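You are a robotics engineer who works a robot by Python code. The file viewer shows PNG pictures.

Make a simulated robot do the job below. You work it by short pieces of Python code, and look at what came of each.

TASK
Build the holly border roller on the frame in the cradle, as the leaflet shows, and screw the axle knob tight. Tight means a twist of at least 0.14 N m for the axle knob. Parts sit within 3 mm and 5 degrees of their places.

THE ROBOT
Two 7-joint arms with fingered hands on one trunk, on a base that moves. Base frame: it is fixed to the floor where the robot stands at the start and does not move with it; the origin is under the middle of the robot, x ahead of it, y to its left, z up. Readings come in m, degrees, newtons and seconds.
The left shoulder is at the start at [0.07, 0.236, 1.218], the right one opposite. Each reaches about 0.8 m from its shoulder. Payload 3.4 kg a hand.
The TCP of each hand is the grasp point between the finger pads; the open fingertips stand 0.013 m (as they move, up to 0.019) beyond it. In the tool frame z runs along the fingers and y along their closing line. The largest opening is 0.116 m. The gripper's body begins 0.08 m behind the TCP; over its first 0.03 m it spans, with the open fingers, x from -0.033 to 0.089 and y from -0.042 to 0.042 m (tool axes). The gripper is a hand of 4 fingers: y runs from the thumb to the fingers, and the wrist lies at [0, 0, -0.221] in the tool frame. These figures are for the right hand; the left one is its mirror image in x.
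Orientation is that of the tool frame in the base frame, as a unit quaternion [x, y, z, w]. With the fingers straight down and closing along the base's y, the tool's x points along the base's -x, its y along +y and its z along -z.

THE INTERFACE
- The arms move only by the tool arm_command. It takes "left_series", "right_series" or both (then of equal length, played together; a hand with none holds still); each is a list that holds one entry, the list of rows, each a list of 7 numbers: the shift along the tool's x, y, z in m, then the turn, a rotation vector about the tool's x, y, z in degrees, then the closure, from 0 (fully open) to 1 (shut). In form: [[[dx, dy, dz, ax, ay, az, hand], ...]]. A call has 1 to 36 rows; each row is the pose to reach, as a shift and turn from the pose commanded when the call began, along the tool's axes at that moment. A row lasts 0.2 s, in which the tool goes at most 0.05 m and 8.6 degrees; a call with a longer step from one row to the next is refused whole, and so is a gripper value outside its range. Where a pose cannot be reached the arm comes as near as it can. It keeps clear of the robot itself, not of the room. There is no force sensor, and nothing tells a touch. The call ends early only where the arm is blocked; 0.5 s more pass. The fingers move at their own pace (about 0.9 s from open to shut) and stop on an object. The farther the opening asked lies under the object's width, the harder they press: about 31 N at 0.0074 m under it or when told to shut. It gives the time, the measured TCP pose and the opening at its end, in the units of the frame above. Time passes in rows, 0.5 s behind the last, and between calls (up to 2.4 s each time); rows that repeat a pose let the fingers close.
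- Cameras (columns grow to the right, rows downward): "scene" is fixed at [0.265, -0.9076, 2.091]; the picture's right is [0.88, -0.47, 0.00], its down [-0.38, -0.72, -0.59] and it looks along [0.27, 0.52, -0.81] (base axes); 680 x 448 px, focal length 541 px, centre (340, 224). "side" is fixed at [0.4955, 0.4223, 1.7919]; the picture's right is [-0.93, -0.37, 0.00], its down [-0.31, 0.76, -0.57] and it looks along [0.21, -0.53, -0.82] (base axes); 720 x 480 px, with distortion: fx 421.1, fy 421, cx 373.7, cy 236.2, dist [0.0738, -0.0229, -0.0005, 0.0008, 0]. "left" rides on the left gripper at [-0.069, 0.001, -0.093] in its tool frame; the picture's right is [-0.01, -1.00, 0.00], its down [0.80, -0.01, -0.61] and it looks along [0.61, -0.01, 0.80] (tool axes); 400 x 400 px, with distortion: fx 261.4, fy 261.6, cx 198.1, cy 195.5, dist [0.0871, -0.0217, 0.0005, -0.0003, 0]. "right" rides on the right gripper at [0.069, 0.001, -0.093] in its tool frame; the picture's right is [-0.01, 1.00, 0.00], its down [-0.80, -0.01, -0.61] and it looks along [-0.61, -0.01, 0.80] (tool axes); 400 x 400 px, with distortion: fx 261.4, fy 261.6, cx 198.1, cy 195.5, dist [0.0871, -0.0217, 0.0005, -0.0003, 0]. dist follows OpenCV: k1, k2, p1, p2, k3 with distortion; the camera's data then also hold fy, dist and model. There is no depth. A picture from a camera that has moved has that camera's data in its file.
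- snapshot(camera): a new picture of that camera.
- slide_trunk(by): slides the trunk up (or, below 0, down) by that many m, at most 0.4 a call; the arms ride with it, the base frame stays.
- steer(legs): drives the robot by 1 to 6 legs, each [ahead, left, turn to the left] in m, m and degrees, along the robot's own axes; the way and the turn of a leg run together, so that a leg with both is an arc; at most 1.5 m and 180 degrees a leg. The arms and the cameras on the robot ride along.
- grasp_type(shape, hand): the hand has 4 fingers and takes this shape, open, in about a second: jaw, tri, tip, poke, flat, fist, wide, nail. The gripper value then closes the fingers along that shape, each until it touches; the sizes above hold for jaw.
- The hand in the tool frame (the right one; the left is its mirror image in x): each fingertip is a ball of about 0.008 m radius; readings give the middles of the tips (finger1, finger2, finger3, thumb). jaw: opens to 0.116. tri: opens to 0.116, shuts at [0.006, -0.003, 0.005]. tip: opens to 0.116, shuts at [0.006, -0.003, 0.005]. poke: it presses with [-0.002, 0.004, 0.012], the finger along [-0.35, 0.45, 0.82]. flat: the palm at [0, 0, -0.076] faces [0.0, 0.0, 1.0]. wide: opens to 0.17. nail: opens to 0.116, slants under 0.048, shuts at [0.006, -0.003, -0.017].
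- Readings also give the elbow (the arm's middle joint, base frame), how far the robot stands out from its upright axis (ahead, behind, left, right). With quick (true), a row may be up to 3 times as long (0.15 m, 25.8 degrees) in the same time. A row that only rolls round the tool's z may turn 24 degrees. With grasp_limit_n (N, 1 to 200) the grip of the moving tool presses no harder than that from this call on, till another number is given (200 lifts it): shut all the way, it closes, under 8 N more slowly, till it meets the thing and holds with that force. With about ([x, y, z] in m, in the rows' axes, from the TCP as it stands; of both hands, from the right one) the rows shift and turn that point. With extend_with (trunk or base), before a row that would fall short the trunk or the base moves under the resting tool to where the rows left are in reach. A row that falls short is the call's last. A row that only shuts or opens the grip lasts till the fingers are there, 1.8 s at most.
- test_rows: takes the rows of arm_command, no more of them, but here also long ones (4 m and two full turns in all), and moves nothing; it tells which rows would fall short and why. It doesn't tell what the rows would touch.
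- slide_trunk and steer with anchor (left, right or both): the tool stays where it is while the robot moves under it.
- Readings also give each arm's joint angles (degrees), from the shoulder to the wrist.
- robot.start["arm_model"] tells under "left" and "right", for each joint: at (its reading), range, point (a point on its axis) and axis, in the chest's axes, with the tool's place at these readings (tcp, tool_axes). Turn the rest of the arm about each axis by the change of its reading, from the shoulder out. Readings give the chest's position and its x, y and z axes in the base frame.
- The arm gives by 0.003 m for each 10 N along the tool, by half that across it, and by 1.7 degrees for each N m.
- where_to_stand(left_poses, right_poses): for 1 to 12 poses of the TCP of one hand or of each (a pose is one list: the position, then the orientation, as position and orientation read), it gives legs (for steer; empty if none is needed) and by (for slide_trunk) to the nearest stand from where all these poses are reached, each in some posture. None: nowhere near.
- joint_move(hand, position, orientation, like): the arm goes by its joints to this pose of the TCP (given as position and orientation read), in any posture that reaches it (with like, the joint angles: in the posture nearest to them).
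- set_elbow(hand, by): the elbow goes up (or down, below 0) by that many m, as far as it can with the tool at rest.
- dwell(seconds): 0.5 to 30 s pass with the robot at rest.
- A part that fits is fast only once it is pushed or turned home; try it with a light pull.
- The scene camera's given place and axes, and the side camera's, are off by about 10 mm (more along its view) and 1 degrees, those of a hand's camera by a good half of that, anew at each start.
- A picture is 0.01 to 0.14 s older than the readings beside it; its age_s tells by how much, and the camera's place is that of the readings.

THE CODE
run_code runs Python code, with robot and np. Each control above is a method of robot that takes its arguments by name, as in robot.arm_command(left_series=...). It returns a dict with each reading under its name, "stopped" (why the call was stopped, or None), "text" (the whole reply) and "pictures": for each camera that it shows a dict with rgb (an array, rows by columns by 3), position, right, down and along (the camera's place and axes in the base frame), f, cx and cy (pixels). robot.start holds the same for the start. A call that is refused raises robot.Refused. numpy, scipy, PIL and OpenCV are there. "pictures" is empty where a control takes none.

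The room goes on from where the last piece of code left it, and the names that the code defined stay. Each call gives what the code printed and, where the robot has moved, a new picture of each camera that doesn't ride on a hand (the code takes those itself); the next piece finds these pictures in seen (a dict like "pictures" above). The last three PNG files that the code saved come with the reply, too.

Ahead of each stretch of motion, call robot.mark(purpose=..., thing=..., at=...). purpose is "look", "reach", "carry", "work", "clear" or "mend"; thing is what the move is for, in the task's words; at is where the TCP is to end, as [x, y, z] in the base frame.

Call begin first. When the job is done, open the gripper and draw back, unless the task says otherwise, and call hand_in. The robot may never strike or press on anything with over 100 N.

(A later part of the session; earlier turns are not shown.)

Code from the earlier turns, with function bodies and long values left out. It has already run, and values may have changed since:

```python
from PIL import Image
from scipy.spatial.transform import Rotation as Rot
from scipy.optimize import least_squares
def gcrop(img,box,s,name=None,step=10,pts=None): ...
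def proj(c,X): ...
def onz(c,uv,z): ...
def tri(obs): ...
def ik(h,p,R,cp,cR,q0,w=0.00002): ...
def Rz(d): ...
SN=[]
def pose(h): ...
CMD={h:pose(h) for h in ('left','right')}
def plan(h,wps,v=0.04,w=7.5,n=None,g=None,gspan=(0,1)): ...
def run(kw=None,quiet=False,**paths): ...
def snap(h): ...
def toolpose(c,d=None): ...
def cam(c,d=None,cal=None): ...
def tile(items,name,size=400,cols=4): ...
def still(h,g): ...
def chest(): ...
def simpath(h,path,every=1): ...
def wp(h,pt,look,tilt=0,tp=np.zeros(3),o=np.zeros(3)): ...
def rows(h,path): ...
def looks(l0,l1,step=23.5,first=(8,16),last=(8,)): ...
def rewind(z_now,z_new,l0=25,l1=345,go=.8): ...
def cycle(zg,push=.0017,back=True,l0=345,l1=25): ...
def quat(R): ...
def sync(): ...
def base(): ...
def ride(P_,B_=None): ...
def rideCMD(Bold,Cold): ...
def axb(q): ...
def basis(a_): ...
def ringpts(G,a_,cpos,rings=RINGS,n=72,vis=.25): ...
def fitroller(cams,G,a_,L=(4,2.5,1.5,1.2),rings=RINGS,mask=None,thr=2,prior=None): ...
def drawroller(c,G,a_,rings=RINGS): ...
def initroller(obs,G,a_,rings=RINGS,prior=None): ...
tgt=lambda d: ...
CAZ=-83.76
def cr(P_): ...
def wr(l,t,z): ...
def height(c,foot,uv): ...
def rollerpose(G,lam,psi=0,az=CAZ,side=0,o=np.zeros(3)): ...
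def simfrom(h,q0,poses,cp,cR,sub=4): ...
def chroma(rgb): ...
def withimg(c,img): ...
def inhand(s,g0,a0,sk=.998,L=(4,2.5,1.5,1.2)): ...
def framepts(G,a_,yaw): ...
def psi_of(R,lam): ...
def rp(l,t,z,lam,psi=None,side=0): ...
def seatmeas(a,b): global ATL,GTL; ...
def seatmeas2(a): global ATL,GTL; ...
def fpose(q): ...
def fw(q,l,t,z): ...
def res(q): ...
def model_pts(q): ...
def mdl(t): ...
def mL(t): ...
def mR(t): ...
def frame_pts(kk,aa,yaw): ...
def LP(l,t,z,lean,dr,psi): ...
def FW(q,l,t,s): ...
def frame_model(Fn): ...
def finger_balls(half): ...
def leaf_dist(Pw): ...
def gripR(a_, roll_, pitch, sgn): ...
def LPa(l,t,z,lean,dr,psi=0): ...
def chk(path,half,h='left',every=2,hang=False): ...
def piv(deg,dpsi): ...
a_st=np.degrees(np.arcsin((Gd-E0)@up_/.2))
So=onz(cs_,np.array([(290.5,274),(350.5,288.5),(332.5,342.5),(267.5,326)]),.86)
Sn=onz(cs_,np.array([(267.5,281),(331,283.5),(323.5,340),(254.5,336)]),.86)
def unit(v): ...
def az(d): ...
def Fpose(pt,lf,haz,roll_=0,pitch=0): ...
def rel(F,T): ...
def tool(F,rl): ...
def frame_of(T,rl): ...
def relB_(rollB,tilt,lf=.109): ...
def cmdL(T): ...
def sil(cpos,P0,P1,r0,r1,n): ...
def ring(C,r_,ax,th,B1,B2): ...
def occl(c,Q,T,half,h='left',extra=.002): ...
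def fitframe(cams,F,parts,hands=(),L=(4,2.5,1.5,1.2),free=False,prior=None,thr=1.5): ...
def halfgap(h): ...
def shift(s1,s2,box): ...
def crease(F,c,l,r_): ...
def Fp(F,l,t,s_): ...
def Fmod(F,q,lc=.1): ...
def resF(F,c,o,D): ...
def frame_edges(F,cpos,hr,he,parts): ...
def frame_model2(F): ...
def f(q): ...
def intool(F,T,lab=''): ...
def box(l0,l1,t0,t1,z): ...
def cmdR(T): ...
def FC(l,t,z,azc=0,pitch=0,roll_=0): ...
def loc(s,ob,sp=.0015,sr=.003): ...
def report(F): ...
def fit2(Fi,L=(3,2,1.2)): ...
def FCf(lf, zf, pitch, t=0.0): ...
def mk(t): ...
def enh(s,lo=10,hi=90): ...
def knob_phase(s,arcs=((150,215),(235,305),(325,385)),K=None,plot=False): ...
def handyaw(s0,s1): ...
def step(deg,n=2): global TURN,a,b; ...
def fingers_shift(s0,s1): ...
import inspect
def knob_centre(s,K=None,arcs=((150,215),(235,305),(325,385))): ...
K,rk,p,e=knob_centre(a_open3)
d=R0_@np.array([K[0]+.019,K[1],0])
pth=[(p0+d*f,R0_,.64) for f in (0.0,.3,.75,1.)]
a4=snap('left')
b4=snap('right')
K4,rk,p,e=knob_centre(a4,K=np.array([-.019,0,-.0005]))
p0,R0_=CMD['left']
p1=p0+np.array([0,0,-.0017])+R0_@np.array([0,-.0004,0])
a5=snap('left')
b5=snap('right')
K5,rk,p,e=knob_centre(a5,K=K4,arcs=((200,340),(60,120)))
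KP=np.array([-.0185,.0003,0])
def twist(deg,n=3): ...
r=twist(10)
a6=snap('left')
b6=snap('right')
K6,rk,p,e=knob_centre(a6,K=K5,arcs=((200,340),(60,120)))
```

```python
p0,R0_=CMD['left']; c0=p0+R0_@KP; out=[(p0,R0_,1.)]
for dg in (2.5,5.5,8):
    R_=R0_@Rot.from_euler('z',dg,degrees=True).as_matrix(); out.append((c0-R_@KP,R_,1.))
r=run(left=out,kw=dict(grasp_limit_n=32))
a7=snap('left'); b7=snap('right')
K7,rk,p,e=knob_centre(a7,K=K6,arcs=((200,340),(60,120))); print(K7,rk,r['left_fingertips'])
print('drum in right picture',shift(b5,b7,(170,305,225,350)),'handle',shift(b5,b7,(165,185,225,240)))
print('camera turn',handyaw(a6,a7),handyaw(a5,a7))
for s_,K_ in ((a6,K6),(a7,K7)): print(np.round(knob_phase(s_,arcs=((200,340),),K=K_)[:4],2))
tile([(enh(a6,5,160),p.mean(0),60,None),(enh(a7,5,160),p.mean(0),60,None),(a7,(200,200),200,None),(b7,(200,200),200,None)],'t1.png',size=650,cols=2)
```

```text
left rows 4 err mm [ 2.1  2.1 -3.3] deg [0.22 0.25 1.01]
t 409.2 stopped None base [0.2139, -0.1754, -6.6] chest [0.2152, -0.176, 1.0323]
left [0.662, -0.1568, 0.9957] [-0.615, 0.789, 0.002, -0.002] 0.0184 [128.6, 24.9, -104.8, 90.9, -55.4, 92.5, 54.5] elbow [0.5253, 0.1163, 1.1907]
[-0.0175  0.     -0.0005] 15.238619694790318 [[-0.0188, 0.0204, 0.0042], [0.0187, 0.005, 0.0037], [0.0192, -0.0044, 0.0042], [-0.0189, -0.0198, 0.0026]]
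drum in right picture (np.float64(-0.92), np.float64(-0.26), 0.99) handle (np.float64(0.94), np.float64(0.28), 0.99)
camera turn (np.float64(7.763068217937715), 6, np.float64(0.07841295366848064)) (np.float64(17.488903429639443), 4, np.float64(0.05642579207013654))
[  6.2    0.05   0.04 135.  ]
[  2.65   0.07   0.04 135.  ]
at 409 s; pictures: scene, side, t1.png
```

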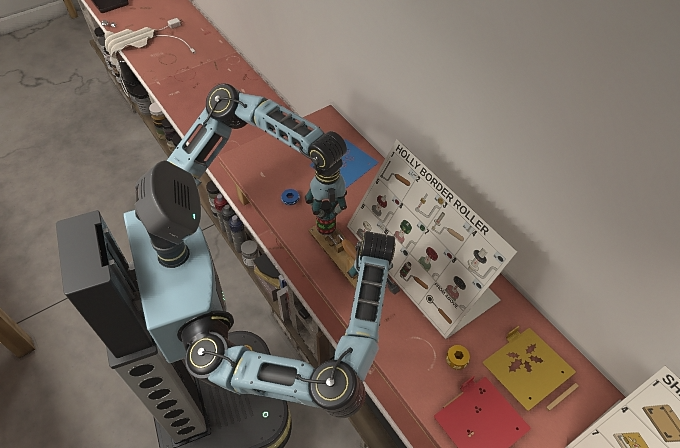

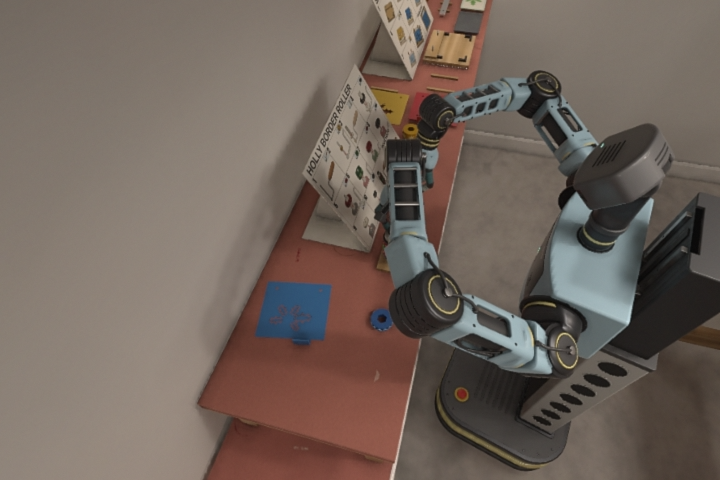

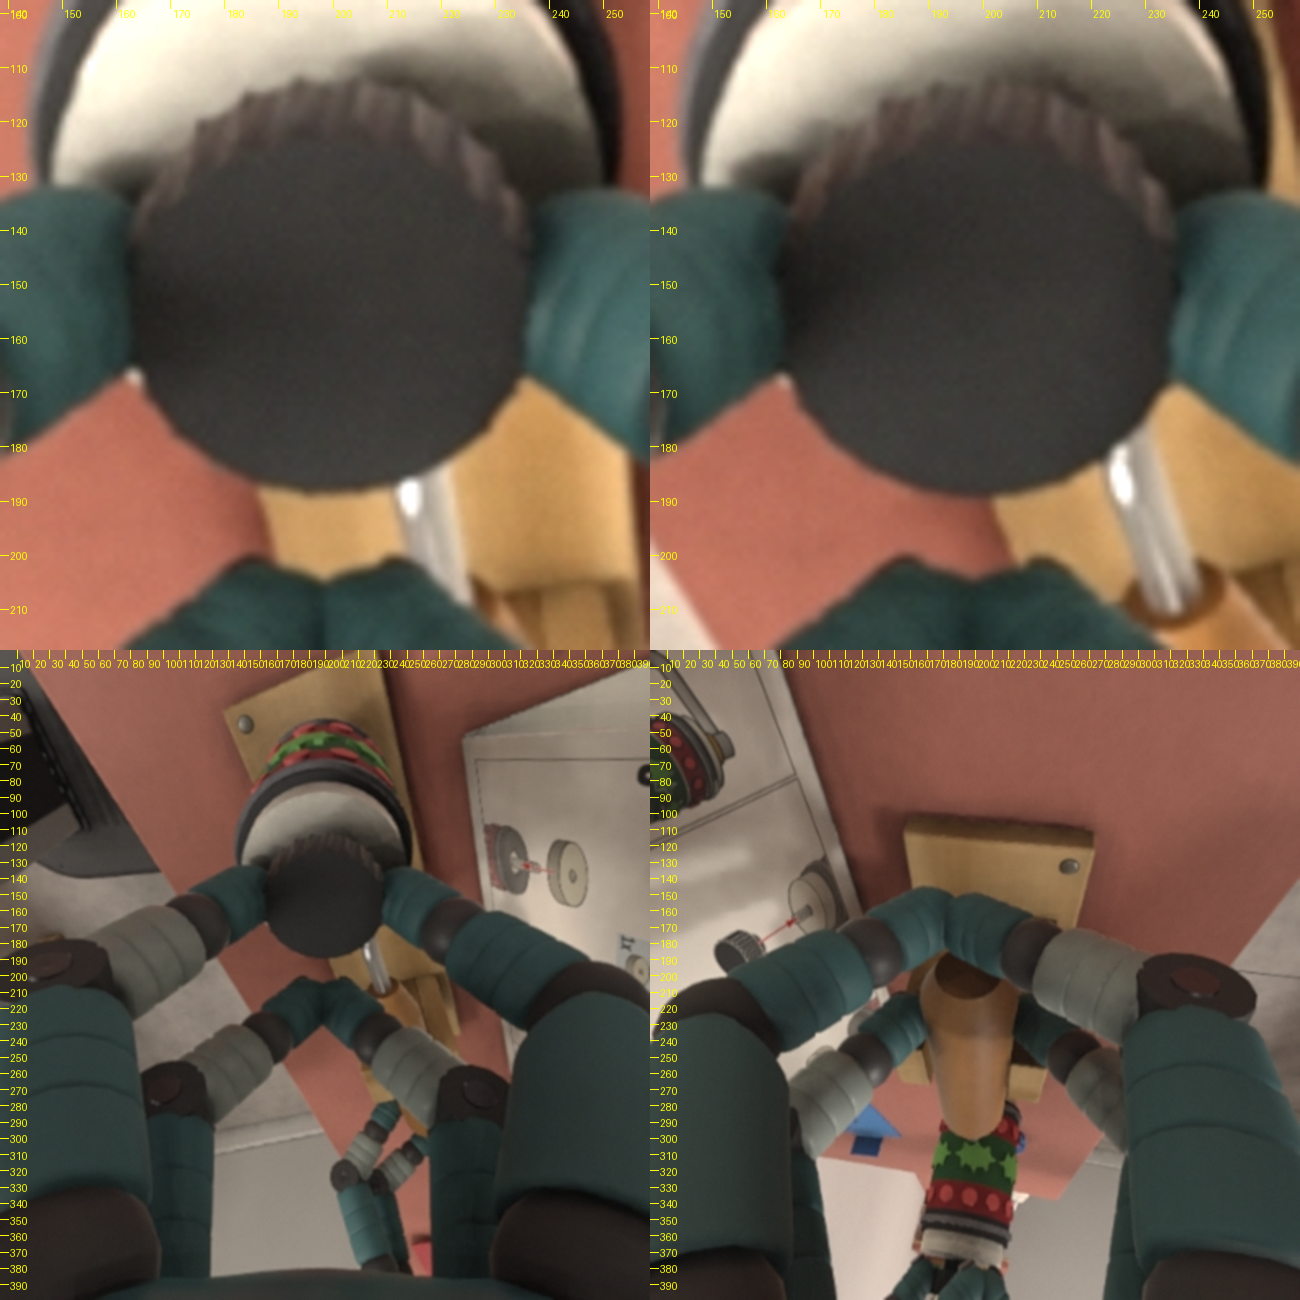

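```python
a7b=snap('left'); pm0,Rm0=pose('left')
robot.mark(purpose='clear',thing='axle knob',at=[float(x) for x in pm0])
r=run(left=still('left',.62))
a8=snap('left'); b8=snap('right'); pm1,Rm1=pose('left')
print('spring-back camera',handyaw(a7b,a8),'reading',np.degrees(Rot.from_matrix(Rm1@Rm0.T).as_rotvec()).round(2),(pm1-pm0).round(4))
K8,rk,p,e=knob_centre(a8,K=K7,arcs=((200,340),(60,120))); print(K8,rk,r['left_fingertips'])
print(np.round(knob_phase(a8,arcs=((200,340),),K=K8)[:4],2))
print('drum in right picture',shift(b4,b8,(170,305,225,350)),'handle',shift(b4,b8,(165,185,225,240)))
print(So,Sn)
sd1=snap('side')
Image.fromarray(np.hstack([np.array(gcrop(sd1['rgb'],(240,265,360,365),6)),np.array(gcrop(robot.start['pictures']['side']['rgb'],(240,265,360,365),6))])).save('t2.png')
tile([(a8,(200,200),200,None),(b8,(200,200),200,None)],'t1.png',size=650,cols=2)
```

```text
left rows 1 err mm [ 1.   2.  -1.4] deg [0.22 0.25 0.6 ]
t 412.6 stopped None base [0.2139, -0.1754, -6.6] chest [0.2151, -0.1759, 1.0323]
left [0.6609, -0.1569, 0.9976] [-0.612, 0.791, 0.002, -0.002] 0.0439 [128.5, 24.8, -104.7, 90.8, -55.4, 92.7, 54.0] elbow [0.5253, 0.1163, 1.1907]
spring-back camera (np.float64(0.7633566539501971), 6, np.float64(0.12598590236289672)) reading [-0.    0.   -0.41] [-0.0011 -0.0001  0.0019]
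[-0.0183 -0.0003 -0.0005] 15.260285276555031 [[-0.0197, 0.0316, 0.0037], [0.0192, 0.0293, 0.0051], [0.0187, -0.0283, 0.0051], [-0.0192, -0.0296, 0.0049]]
[  1.06   0.05   0.03 135.  ]
drum in right picture (np.float64(-0.56), np.float64(-0.12), 0.97) handle (np.float64(0.66), np.float64(0.18), 0.99)
[[ 0.8957 -0.0061  0.86  ]
 [ 0.7353 -0.0223  0.86  ]
 [ 0.7196  0.1216  0.86  ]
 [ 0.8802  0.1391  0.86  ]] [[ 0.9405  0.0327  0.86  ]
 [ 0.787  -0.0178  0.86  ]
 [ 0.7416  0.1236  0.86  ]
 [ 0.8961  0.1714  0.86  ]]
at 413 s; pictures: scene, side, t2.png, t1.png
```

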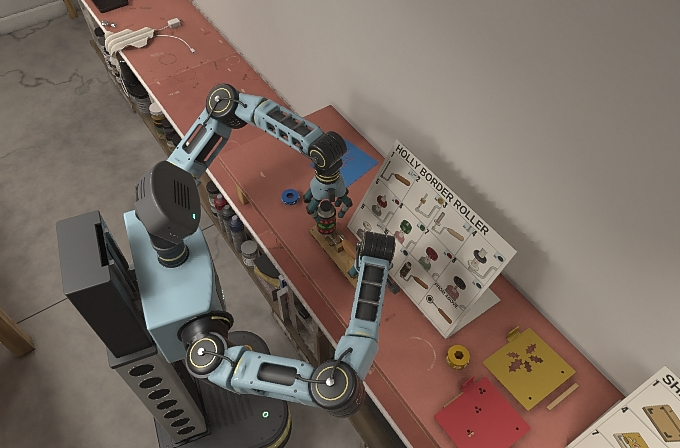

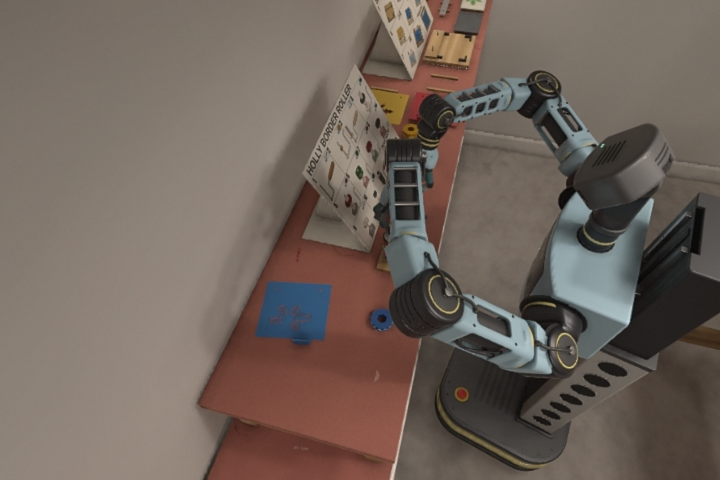

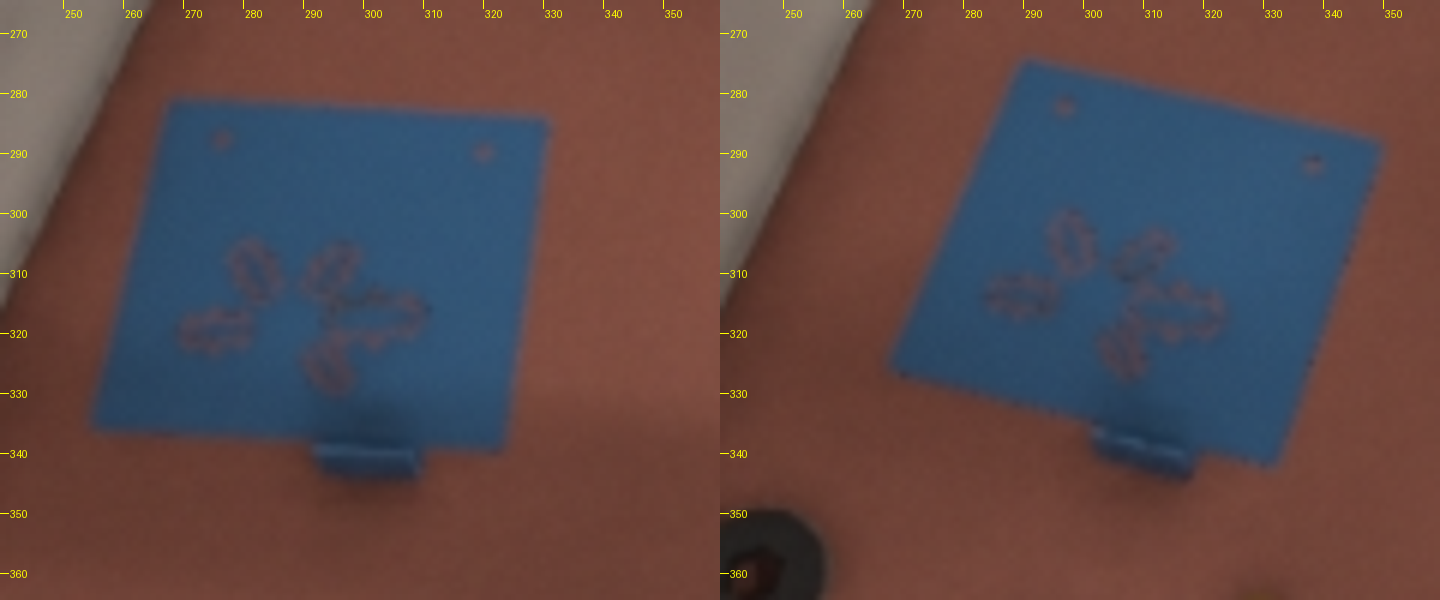

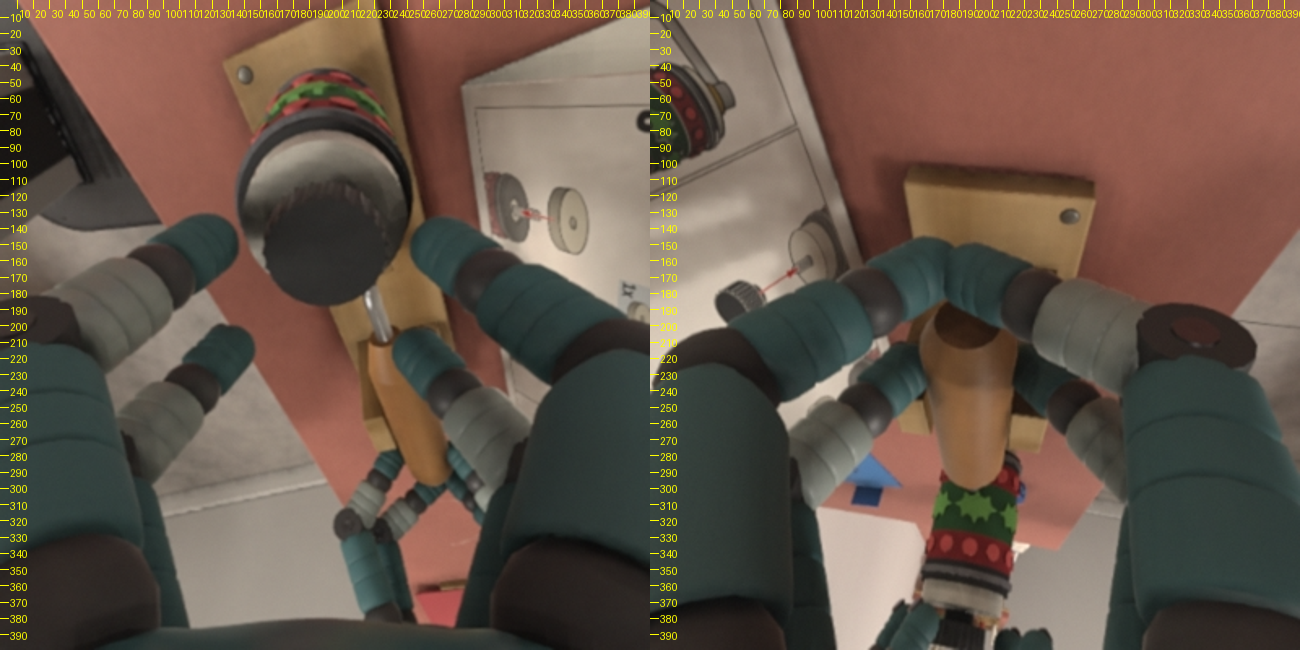

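```python
print(type(a_st), a_st.keys() if isinstance(a_st,dict) else a_st)
tabW=wr(-.272,.183,.872); cands_=[]
for i,s_ in (SN.items() if isinstance(SN,dict) else enumerate(SN)):
    try:
        if s_['rgb'].shape[0]!=400: continue
        c=cam(s_); u=proj(c,tabW)[0]; dd=(tabW-c['position'])@c['along']
        if dd>0.03 and 10<u.min() and u.max()<390: cands_.append((i,round(float(np.linalg.norm(tabW-c['position'])),3),u.round(0)))
    except Exception as e: pass
print(len(SN),[c for c in cands_ if c[1]<.45])
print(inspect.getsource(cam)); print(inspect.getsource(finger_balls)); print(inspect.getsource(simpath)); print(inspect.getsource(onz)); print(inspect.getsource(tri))
```

```text
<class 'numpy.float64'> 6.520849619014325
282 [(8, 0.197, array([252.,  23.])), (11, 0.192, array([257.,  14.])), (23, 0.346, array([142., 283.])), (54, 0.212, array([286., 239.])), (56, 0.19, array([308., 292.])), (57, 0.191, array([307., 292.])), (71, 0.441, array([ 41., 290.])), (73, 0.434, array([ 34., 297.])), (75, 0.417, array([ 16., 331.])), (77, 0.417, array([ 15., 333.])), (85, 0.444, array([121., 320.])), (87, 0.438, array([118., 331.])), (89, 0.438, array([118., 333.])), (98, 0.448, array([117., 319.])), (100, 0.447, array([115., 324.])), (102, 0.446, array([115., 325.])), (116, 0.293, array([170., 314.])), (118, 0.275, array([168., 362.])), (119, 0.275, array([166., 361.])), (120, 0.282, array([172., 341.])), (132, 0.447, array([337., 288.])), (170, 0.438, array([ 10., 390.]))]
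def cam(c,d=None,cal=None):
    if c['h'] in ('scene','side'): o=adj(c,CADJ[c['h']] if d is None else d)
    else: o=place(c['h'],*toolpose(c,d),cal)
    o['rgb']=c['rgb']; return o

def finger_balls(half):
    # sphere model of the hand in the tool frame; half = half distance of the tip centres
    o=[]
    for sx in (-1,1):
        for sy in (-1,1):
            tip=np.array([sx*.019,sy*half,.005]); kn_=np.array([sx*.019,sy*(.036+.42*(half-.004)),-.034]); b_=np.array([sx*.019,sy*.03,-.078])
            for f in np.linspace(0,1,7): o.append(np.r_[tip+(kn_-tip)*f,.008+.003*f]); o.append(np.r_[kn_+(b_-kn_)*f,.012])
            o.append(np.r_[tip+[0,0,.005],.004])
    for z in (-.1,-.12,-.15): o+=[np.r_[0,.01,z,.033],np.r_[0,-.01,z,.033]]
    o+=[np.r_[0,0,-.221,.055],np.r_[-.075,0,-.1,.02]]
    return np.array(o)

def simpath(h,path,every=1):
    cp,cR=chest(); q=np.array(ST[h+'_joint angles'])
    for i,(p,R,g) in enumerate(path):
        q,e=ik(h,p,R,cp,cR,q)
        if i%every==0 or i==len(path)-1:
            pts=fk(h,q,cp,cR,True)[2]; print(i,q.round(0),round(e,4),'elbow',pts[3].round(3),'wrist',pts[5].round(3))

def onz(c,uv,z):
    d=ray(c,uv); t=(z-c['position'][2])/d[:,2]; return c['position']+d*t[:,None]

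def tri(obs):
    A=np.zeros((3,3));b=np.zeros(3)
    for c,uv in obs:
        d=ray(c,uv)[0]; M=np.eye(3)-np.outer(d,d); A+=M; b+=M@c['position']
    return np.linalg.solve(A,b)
at 413 s; pictures: none, as the robot has not moved
```

```python
its=[]
for i in (23,54,56,116,120,132):
    c=cam(SN[i]); u=proj(c,tabW)[0]; its.append((SN[i],np.clip(u,70,330),70,None))
c=cam(b8); u=proj(c,tabW)[0]; print(u); its.append((b8,np.clip(u,30,370),30,None))
sc1=snap('scene'); c=cam(sc1); u=proj(c,tabW)[0]; print(u); its.append((sc1,u,25,None))
tile(its,'t1.png',size=480,cols=4)
for i in range(133,len(SN)):
    s_=SN[i]
    if s_['rgb'].shape[0]==400:
        try:
            c=cam(s_); u=proj(c,tabW)[0]; dd=(tabW-c['position'])@c['along']
            if dd>0.03 and 5<u.min() and u.max()<395: print(i,s_['h'],round(float(np.linalg.norm(tabW-c['position'])),3),u.round(0),end='; ')
        except Exception as e: pass
```

```text
[118.2983 302.3751]
[325.9674 147.9508]
133 right 0.637 [171. 296.]; 135 right 0.637 [171. 296.]; 137 right 0.637 [171. 296.]; 139 right 0.637 [171. 296.]; 141 right 0.637 [171. 296.]; 143 right 0.637 [171. 296.]; 151 right 0.724 [ 76. 303.]; 166 left 0.651 [ 16. 286.]; 167 right 0.843 [ 76. 220.]; 168 left 0.581 [ 92. 333.]; 169 right 0.82 [139. 224.]; 170 left 0.438 [ 10. 390.]; 171 right 0.759 [131. 287.]; 173 right 0.759 [131. 286.]; 175 right 0.759 [131. 286.]; 177 right 0.76 [130. 287.]; 181 right 0.76 [131. 287.]; 183 right 0.758 [130. 287.]; 185 right 0.759 [130. 287.]; 189 right 0.758 [131. 286.]; 210 right 0.761 [131. 287.]; 212 right 0.76 [130. 287.]; 216 right 0.761 [130. 287.]; 220 right 0.761 [130. 287.]; 222 right 0.761 [130. 287.]; 243 right 0.525 [115. 357.]; 245 right 0.52 [112. 364.]; 247 right 0.52 [110. 367.]; 249 right 0.519 [105. 373.];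 251 right 0.519 [106. 367.]; 253 right 0.612 [119. 302.]; 255 right 0.613 [119. 302.]; 257 right 0.613 [119. 303.]; 259 right 0.613 [118. 303.]; 261 right 0.613 [119. 302.]; 263 right 0.613 [119. 302.]; 265 right 0.613 [119. 302.]; 267 right 0.613 [119. 302.]; 269 right 0.613 [118. 303.]; 271 right 0.613 [118. 302.]; 273 right 0.613 [118. 302.]; 275 right 0.613 [118. 302.]; 277 right 0.613 [118. 302.]; 280 right 0.613 [118. 302.];
at 415 s; pictures: t1.png
```

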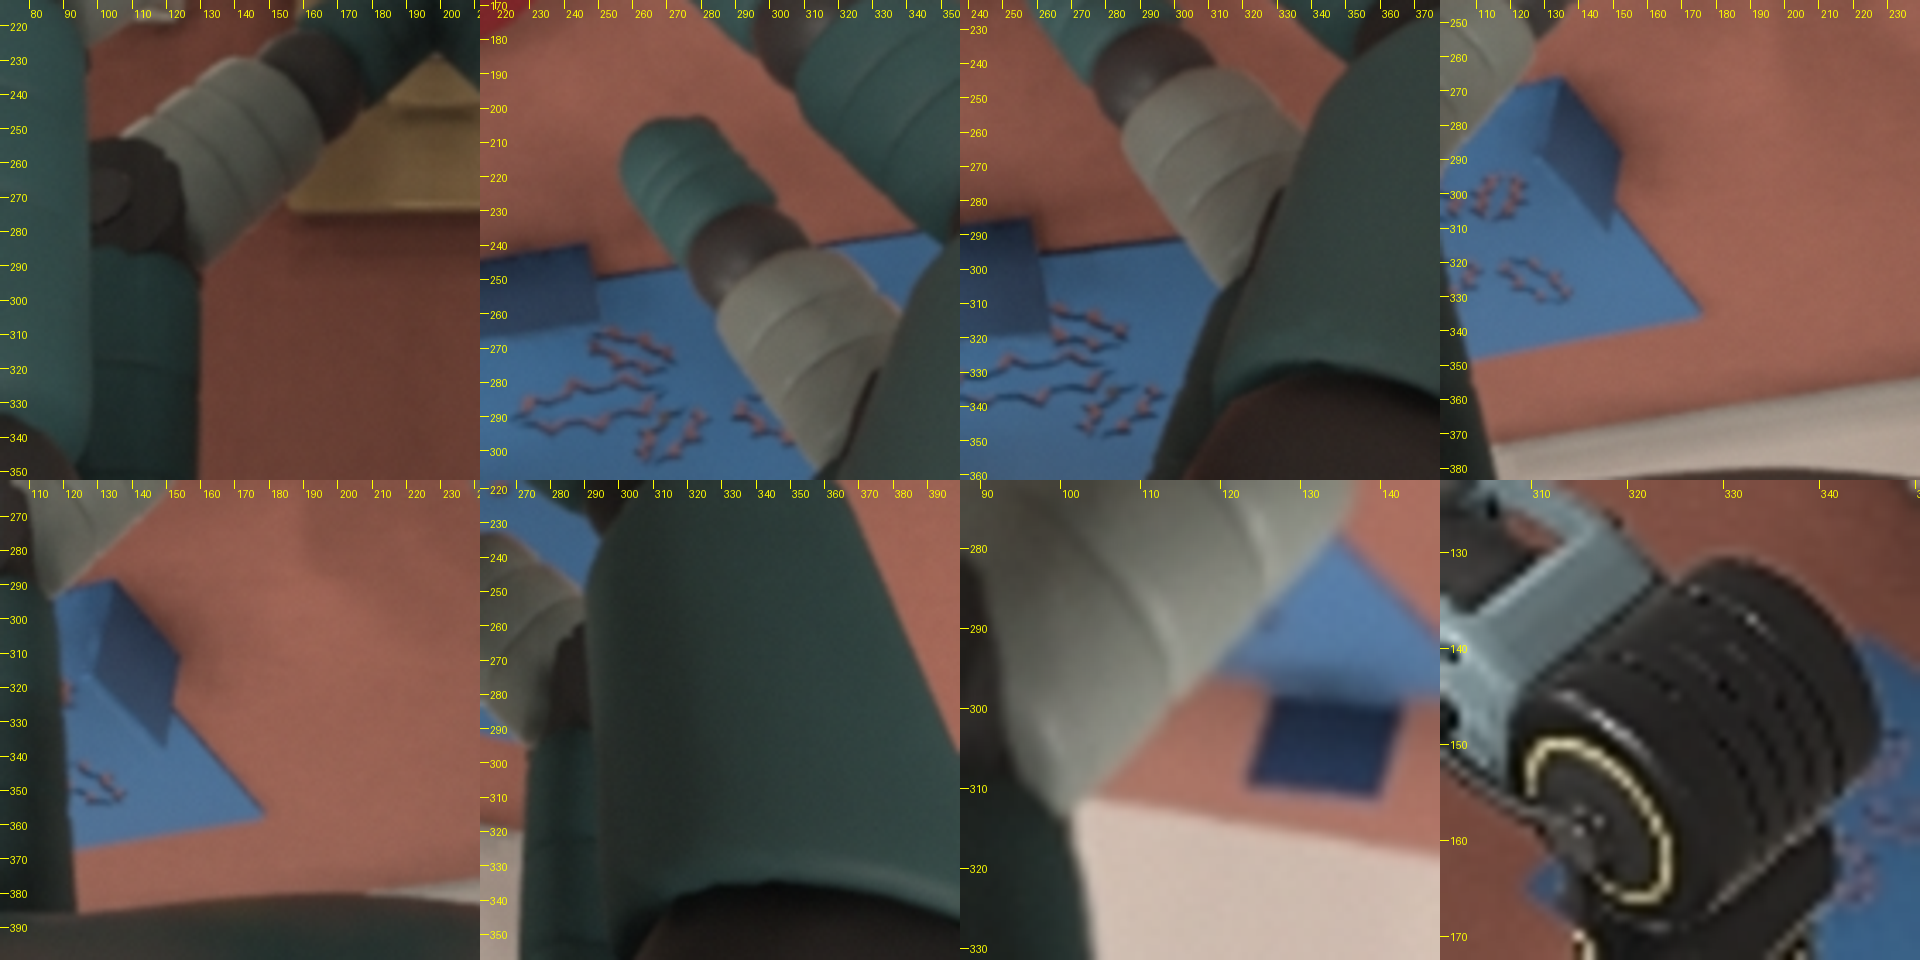

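```python
def hgt(c,B_,u):
    so=least_squares(lambda z:proj(c,B_+np.array([0,0,z[0]]))[0]-np.array(u),[.02]); return so.x[0],so.fun
for i,pp in ((116,[((135.5,266),(130.3,288)),((153,288),(148.3,311))]),(120,[((134.5,288.3),(127.5,316)),((154.3,311),(149,338))])):
    c=cam(SN[i])
    for b_,t_ in pp:
        B_=onz(c,np.array([b_]),.859)[0]; print(i,cr(B_)[0],hgt(c,B_,t_))
    print('corner',cr(onz(c,np.array([(177,335)] if i==116 else [(178.7,357.5)]),.860)[0])[0])
print(cr(So),cr(Sn))
# rigid map old->new
def rig(A,B):
    a=A[:,:2]-A[:,:2].mean(0); b=B[:,:2]-B[:,:2].mean(0); th=np.arctan2((a[:,0]*b[:,1]-a[:,1]*b[:,0]).sum(),(a*b).sum()); R_=Rz(np.degrees(th)); return R_,B.mean(0)-R_@A.mean(0),np.degrees(th)
Rs_,ts_,ths=rig(So,Sn); print(ths,(So@Rs_.T+ts_-Sn)*1e3)
```

```text
116 [-265.1  118.1  859. ] (np.float64(0.022176426682419197), array([-0.3479, -0.0884]))
116 [-265.1  154.3  859. ] (np.float64(0.02332612011233134), array([0.7061, 0.1223]))
corner [-251.7  247.   860. ]
120 [-266.1  115.3  859. ] (np.float64(0.023166573958610527), array([0.4182, 0.0994]))
120 [-266.3  152.5  859. ] (np.float64(0.02298906129279666), array([1.0962, 0.1701]))
corner [-251.9  244.6  860. ]
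[[-107.4  244.3  860. ]
 [-108.7   83.1  860. ]
 [-253.5   83.1  860. ]
 [-253.4  244.7  860. ]] [[-141.1  293.1  860. ]
 [-107.6  135.   860. ]
 [-253.1  105.2  860. ]
 [-283.8  264.   860. ]]
11.669051757338382 [[-0.054  -0.298   0.    ]
 [-0.3393  1.8979  0.    ]
 [ 0.5585 -1.7169  0.    ]
 [-0.1652  0.1171  0.    ]]
at 415 s; pictures: none, as the robot has not moved
```

```python
pR,RR=CMD['right']; pL,RL=CMD['left']
upR=-RR[:,2]
pthR=[(pR,RR,.8),(pR,RR,.6),(pR+upR*.002,RR,.6)]+[(pR+upR*s_,RR,g_) for s_,g_ in ((.012,.6),(.035,.58),(.07,.5),(.10,.45),(.115,.45))]
pthL=[(pL+np.array([0,0,s_]),RL,.62) for s_ in (.004,.014,.03,.045,.055,.06)]
simpath('right',pthR,every=7); simpath('left',pthL,every=5)
robot.mark(purpose='clear',thing='roller',at=[float(x) for x in pthR[-1][0]])
r=run(left=pthL,right=pthR)
a9=snap('left'); b9=snap('right')
tile([(a9,(200,200),200,None),(b9,(200,200),200,None)],'t1.png',size=750,cols=2)
```

```text
0 [107.  44. -92. 100. -72.  81.  42.] 0.0 elbow [ 0.442 -0.61   1.095] wrist [ 0.656 -0.398  1.142]
7 [115.  44. -83.  92. -65.  96.  40.] 0.0 elbow [ 0.429 -0.609  1.125] wrist [ 0.64  -0.43   1.252]
0 [ 129.   24. -104.   89.  -55.   93.   53.] 0.0 elbow [0.525 0.113 1.19 ] wrist [ 0.66  -0.158  1.224]
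5 [ 131.   21. -101.   80.  -53.  101.   51.] 0.0 elbow [0.518 0.1   1.203] wrist [ 0.66  -0.158  1.28 ]
left rows 8 err mm [ 1.2  1.7 -1.5] deg [0.22 0.25 0.6 ]
right rows 8 err mm [ 0.5 -0.7  0.6] deg [ 0.2  -0.3  -0.36]
t 417.3 stopped None base [0.2139, -0.1754, -6.6] chest [0.2154, -0.1762, 1.035]
left [0.6611, -0.1572, 1.0575] [-0.612, 0.791, 0.002, -0.002] 0.044 [132.9, 21.7, -102.8, 81.7, -51.3, 100.0, 50.8] elbow [0.5151, 0.1005, 1.2127]
right [0.6706, -0.3702, 1.0415] [0.742, -0.652, -0.038, -0.151] 0.0636 [115.9, 45.3, -84.7, 93.3, -64.2, 94.6, 40.2] elbow [0.4232, -0.6127, 1.1311]
at 417 s; pictures: scene, side, t1.png
```

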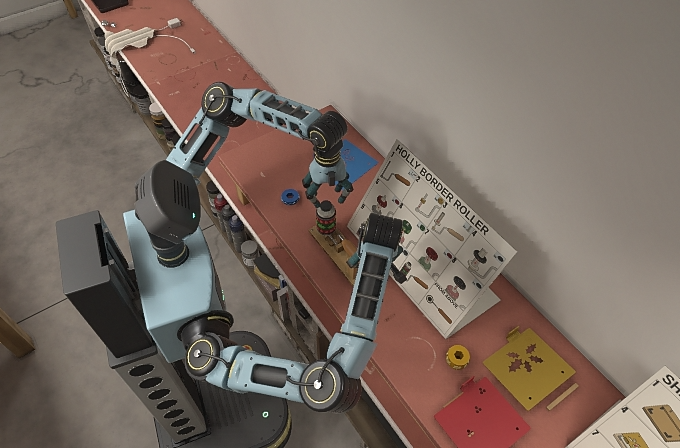

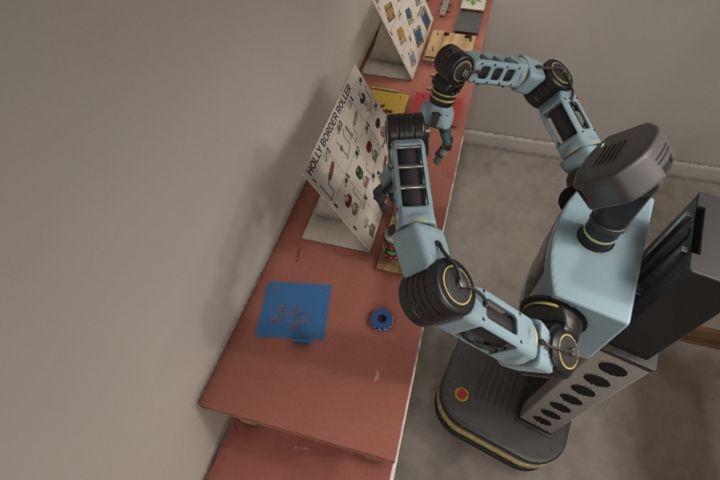

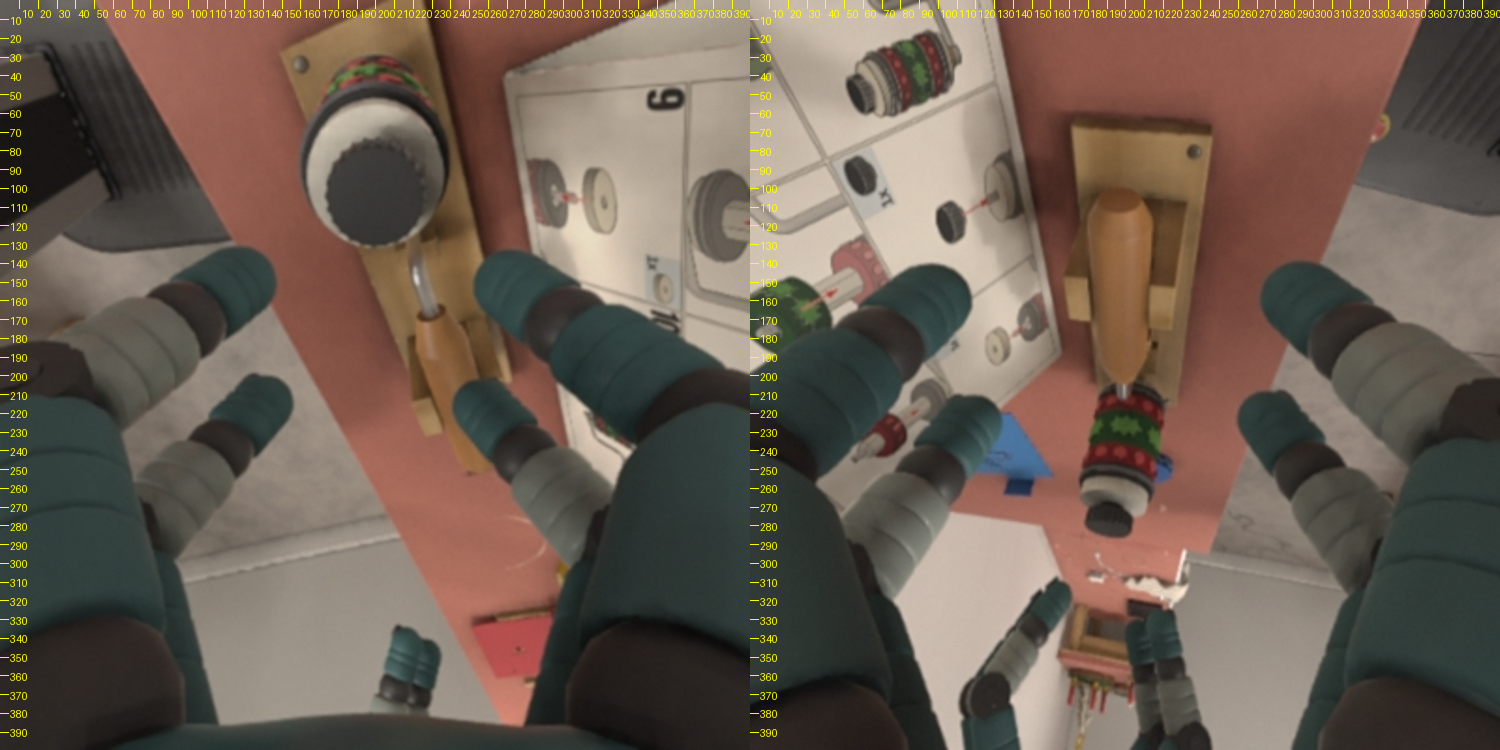

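```python
TO=wr(-.2656,.135,.879); TN=Rs_@TO+ts_; print(TO,TN,cr(TN))
LKO=CAZ+270 if abs(CAZ+83.76)<1 else None; print(CAZ,LKO)
LKO=186.24; LKN=LKO+ths
oL_=np.array([.001,.0015,-.0015])
hov=wp('left',TN+[0,0,.04],LKN,0,o=oL_)
w1=wp('left',[.675,-.06,1.052],242,0,o=oL_); w2=wp('left',[.755,.10,.975],208,0,o=oL_)
pthL=plan('left',[w1,w2,hov],g=.72)
Q0=None
q=chk(pthL,.028)
simpath('left',pthL,every=3)
Hb=finger_balls(.028)
print('min clearance to roller',min((np.hypot(*((p+Hb[:,:3]@R.T)[:,:2]-[.6645,-.1394]).T)-.026-Hb[:,3]+np.clip((p+Hb[:,:3]@R.T)[:,2]-Hb[:,3]-.9985,0,1)*10).min() for p,R,g in pthL))
cp,cR=chest()
for nm,T in (('grip',wp('left',TN,LKN,0)),('end',wp('left',TO,LKO,0))):
    q,e=ik('left',T[0],T[1],cp,cR,q); print(nm,q.round(0),e)
print(robot.test_rows(left_series=[rows('left',pthL+[wp('left',TN,LKN,0,o=oL_)+(.72,),wp('left',TO,LKO,0,o=oL_)+(.72,)])])['text'])
```

```text
[0.7698 0.1393 0.879 ] [0.7878 0.1493 0.879 ] [[-273.6  154.   879. ]]
-83.76 186.24
0 [ 133.   24. -103.   83.  -52.  100.   46.] 0.0000 tcp [  -0.3   -3.2 1058.7] leaf 118 low 1.045
2 [ 135.   36. -106.   89.  -55.  102.   31.] 0.0000 tcp [ -72.1   16.5 1053.9] leaf 119 low 1.040
4 [ 134.   45. -110.   90.  -60.  103.    9.] 0.0000 tcp [-135.9   47.4 1036.6] leaf 128 low 1.023
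6 [ 132.   50. -115.   85.  -65.  100.  -15.] 0.0000 tcp [-193.2   88.8 1002.5] leaf 148 low 0.988
8 [ 128.   52. -120.   79.  -68.   96.  -37.] 0.0000 tcp [-242.2  126.8  961.6] leaf 185 low 0.948
10 [ 124.   52. -123.   73.  -70.   91.  -51.] 0.0000 tcp [-272.2  152.8  920.5] leaf 216 low 0.907
0 [ 133.   24. -103.   83.  -52.  100.   46.] 0.0 elbow [0.512 0.117 1.208] wrist [ 0.662 -0.139  1.28 ]
3 [ 135.   41. -108.   90.  -57.  103.   20.] 0.0 elbow [0.491 0.19  1.187] wrist [ 0.683 -0.032  1.269]
6 [ 132.   50. -115.   85.  -65.  100.  -15.] 0.0 elbow [0.483 0.225 1.157] wrist [0.732 0.062 1.224]
9 [ 125.   52. -122.   75.  -69.   93.  -46.] 0.0 elbow [0.491 0.233 1.131] wrist [0.779 0.137 1.156]
10 [ 124.   52. -123.   73.  -70.   91.  -51.] 0.0 elbow [0.494 0.233 1.126] wrist [0.787 0.148 1.142]
min clearance to roller 0.1454002154152672
grip [ 121.   53. -125.   75.  -70.   86.  -50.] 2.1357205831414845e-07
end [ 123.   56. -125.   82.  -72.   86.  -58.] 7.63882537596789e-07
every row is in reach
left fingertips at the last pose, as now bent (base frame): [[0.784, 0.173, 0.876], [0.746, 0.168, 0.875], [0.753, 0.109, 0.875], [0.79, 0.113, 0.875]]
at 417 s; pictures: scene, side
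```

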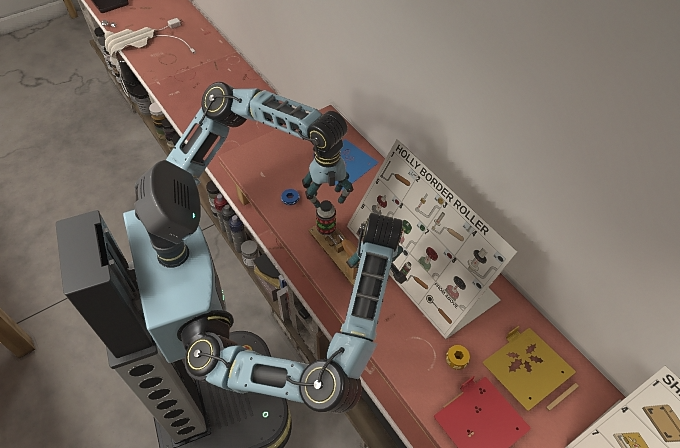

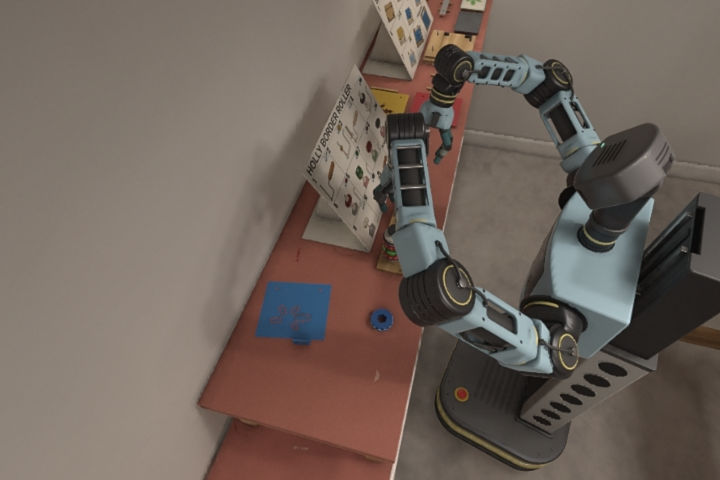

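```python
robot.mark(purpose='mend',thing='blue stencil',at=[float(x) for x in TN])
r=run(left=pthL)
a10=snap('left'); b10=snap('right'); c=cam(a10)
tabO=np.array([wr(-.2656,t_,z_) for t_,z_ in ((.1167,.859),(.1534,.859),(.1534,.882),(.1167,.882))]); tabN=tabO@Rs_.T+ts_
u=proj(c,tabN); print(u,proj(c,Sn))
tile([(a10,(200,200),200,np.r_[u,proj(c,Sn)]),(a10,u.mean(0),60,u)],'t1.png',size=800)
```

```text
left rows 11 err mm [-1.6  2.7 -0.3] deg [0.23 0.04 0.39]
t 420.7 stopped None base [0.2139, -0.1754, -6.6] chest [0.216, -0.1746, 1.034]
left [0.7852, 0.1505, 0.9202] [-0.159, 0.987, 0.002, 0.0] 0.0329 [114.7, 55.7, -107.3, 73.7, -78.0, 97.1, -48.6] elbow [0.4949, 0.2408, 1.0987]
[[201.2874 158.7106]
 [203.0135 103.7394]
 [203.1388 118.7281]
 [201.2084 177.5169]] [[ 617.487  -119.0828]
 [ 419.1558  203.9755]
 [ 213.6761  198.7344]
 [ 246.5941 -163.0528]]
at 421 s; pictures: scene, side, t1.png
```

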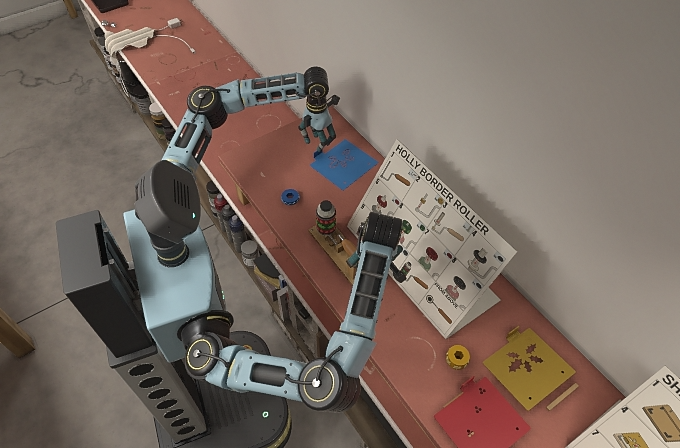

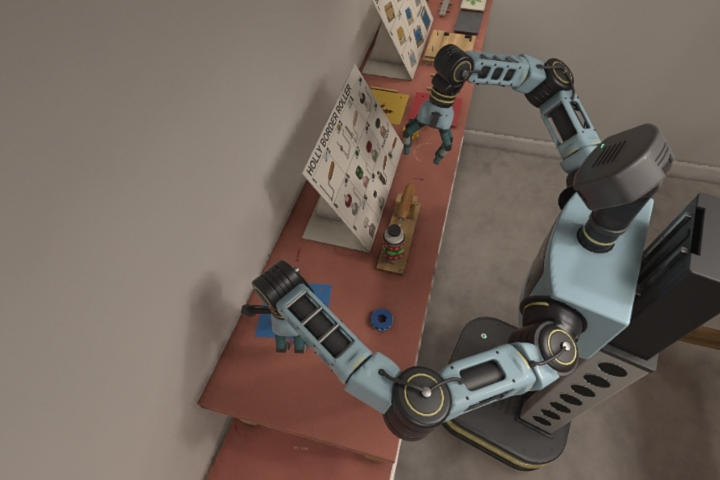

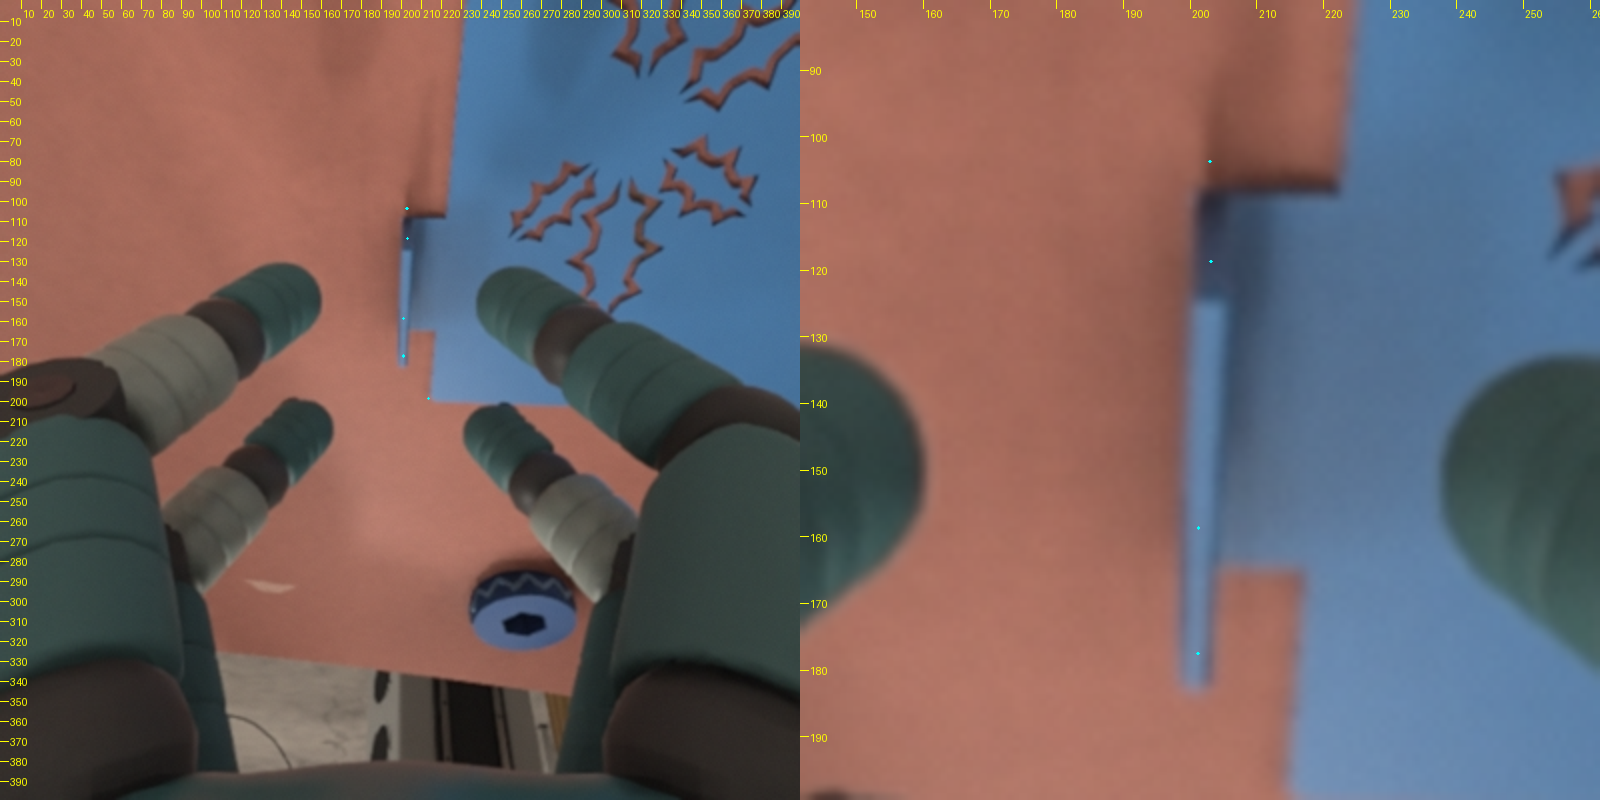

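```python
B_=onz(c,np.array([[202.8,107.]]),.859)[0]; h_,_=hgt(c,B_,(203.1,124.7)); print('height',h_)
Tt=onz(c,np.array([[203.1,124.7],[200.9,182.8]]),.859+h_); print(Tt,np.linalg.norm(Tt[0]-Tt[1]))
mid=Tt.mean(0); dv=Tt[1]-Tt[0]; az_=np.degrees(np.arctan2(dv[1],dv[0]))%360; print('az',az_)
pT,RT=toolpose(a10); print('in tool',RT.T@(mid-pT),'look',np.degrees(np.arctan2(RT[1,0],RT[0,0]))%360)
dlt=np.r_[mid[:2],.8795]-pT; dyaw=az_-np.degrees(np.arctan2(RT[1,0],RT[0,0]))%360; print(dlt,dyaw)
p0,R0_=CMD['left']; RG_=Rz(np.clip(dyaw,-3,3))@R0_
pth=plan('left',[(p0+dlt*[.8,.8,.5],RG_),(p0+dlt,RG_)],v=.015,g=.8)
robot.mark(purpose='mend',thing='blue stencil',at=[float(x) for x in pT+dlt])
r=run(left=pth)
a11=snap('left'); c1=cam(a11); u=proj(c1,Tt); print(u,r['left_fingertips'])
tile([(a11,(200,200),200,u),(a11,u.mean(0),70,u)],'t1.png',size=800)
```

```text
height 0.026201536617925365
[[0.8035 0.1544 0.8852]
 [0.7687 0.1433 0.8852]] 0.03651146038230222
az 197.6521052748834
in tool [ 0.0006 -0.0017  0.0349] look 198.2999561681605
[-0.     -0.0017 -0.0406] -0.6478508932770808
left rows 4 err mm [ 0.1  1.3 -1. ] deg [0.11 0.02 0.46]
t 422.0 stopped None base [0.2139, -0.1754, -6.6] chest [0.2176, -0.1761, 1.0353]
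left [0.7869, 0.1474, 0.8789] [-0.154, 0.988, 0.001, 0.0] 0.0218 [111.7, 57.0, -109.8, 76.6, -78.6, 91.4, -48.1] elbow [0.4964, 0.2478, 1.0912]
[[197.0485 166.4936]
 [196.1305 231.9906]] [[-0.0198, 0.0193, 0.0049], [0.0188, 0.0193, 0.0049], [0.0186, -0.0197, 0.005], [-0.0191, -0.0185, 0.0052]]
at 422 s; pictures: scene, side, t1.png
```

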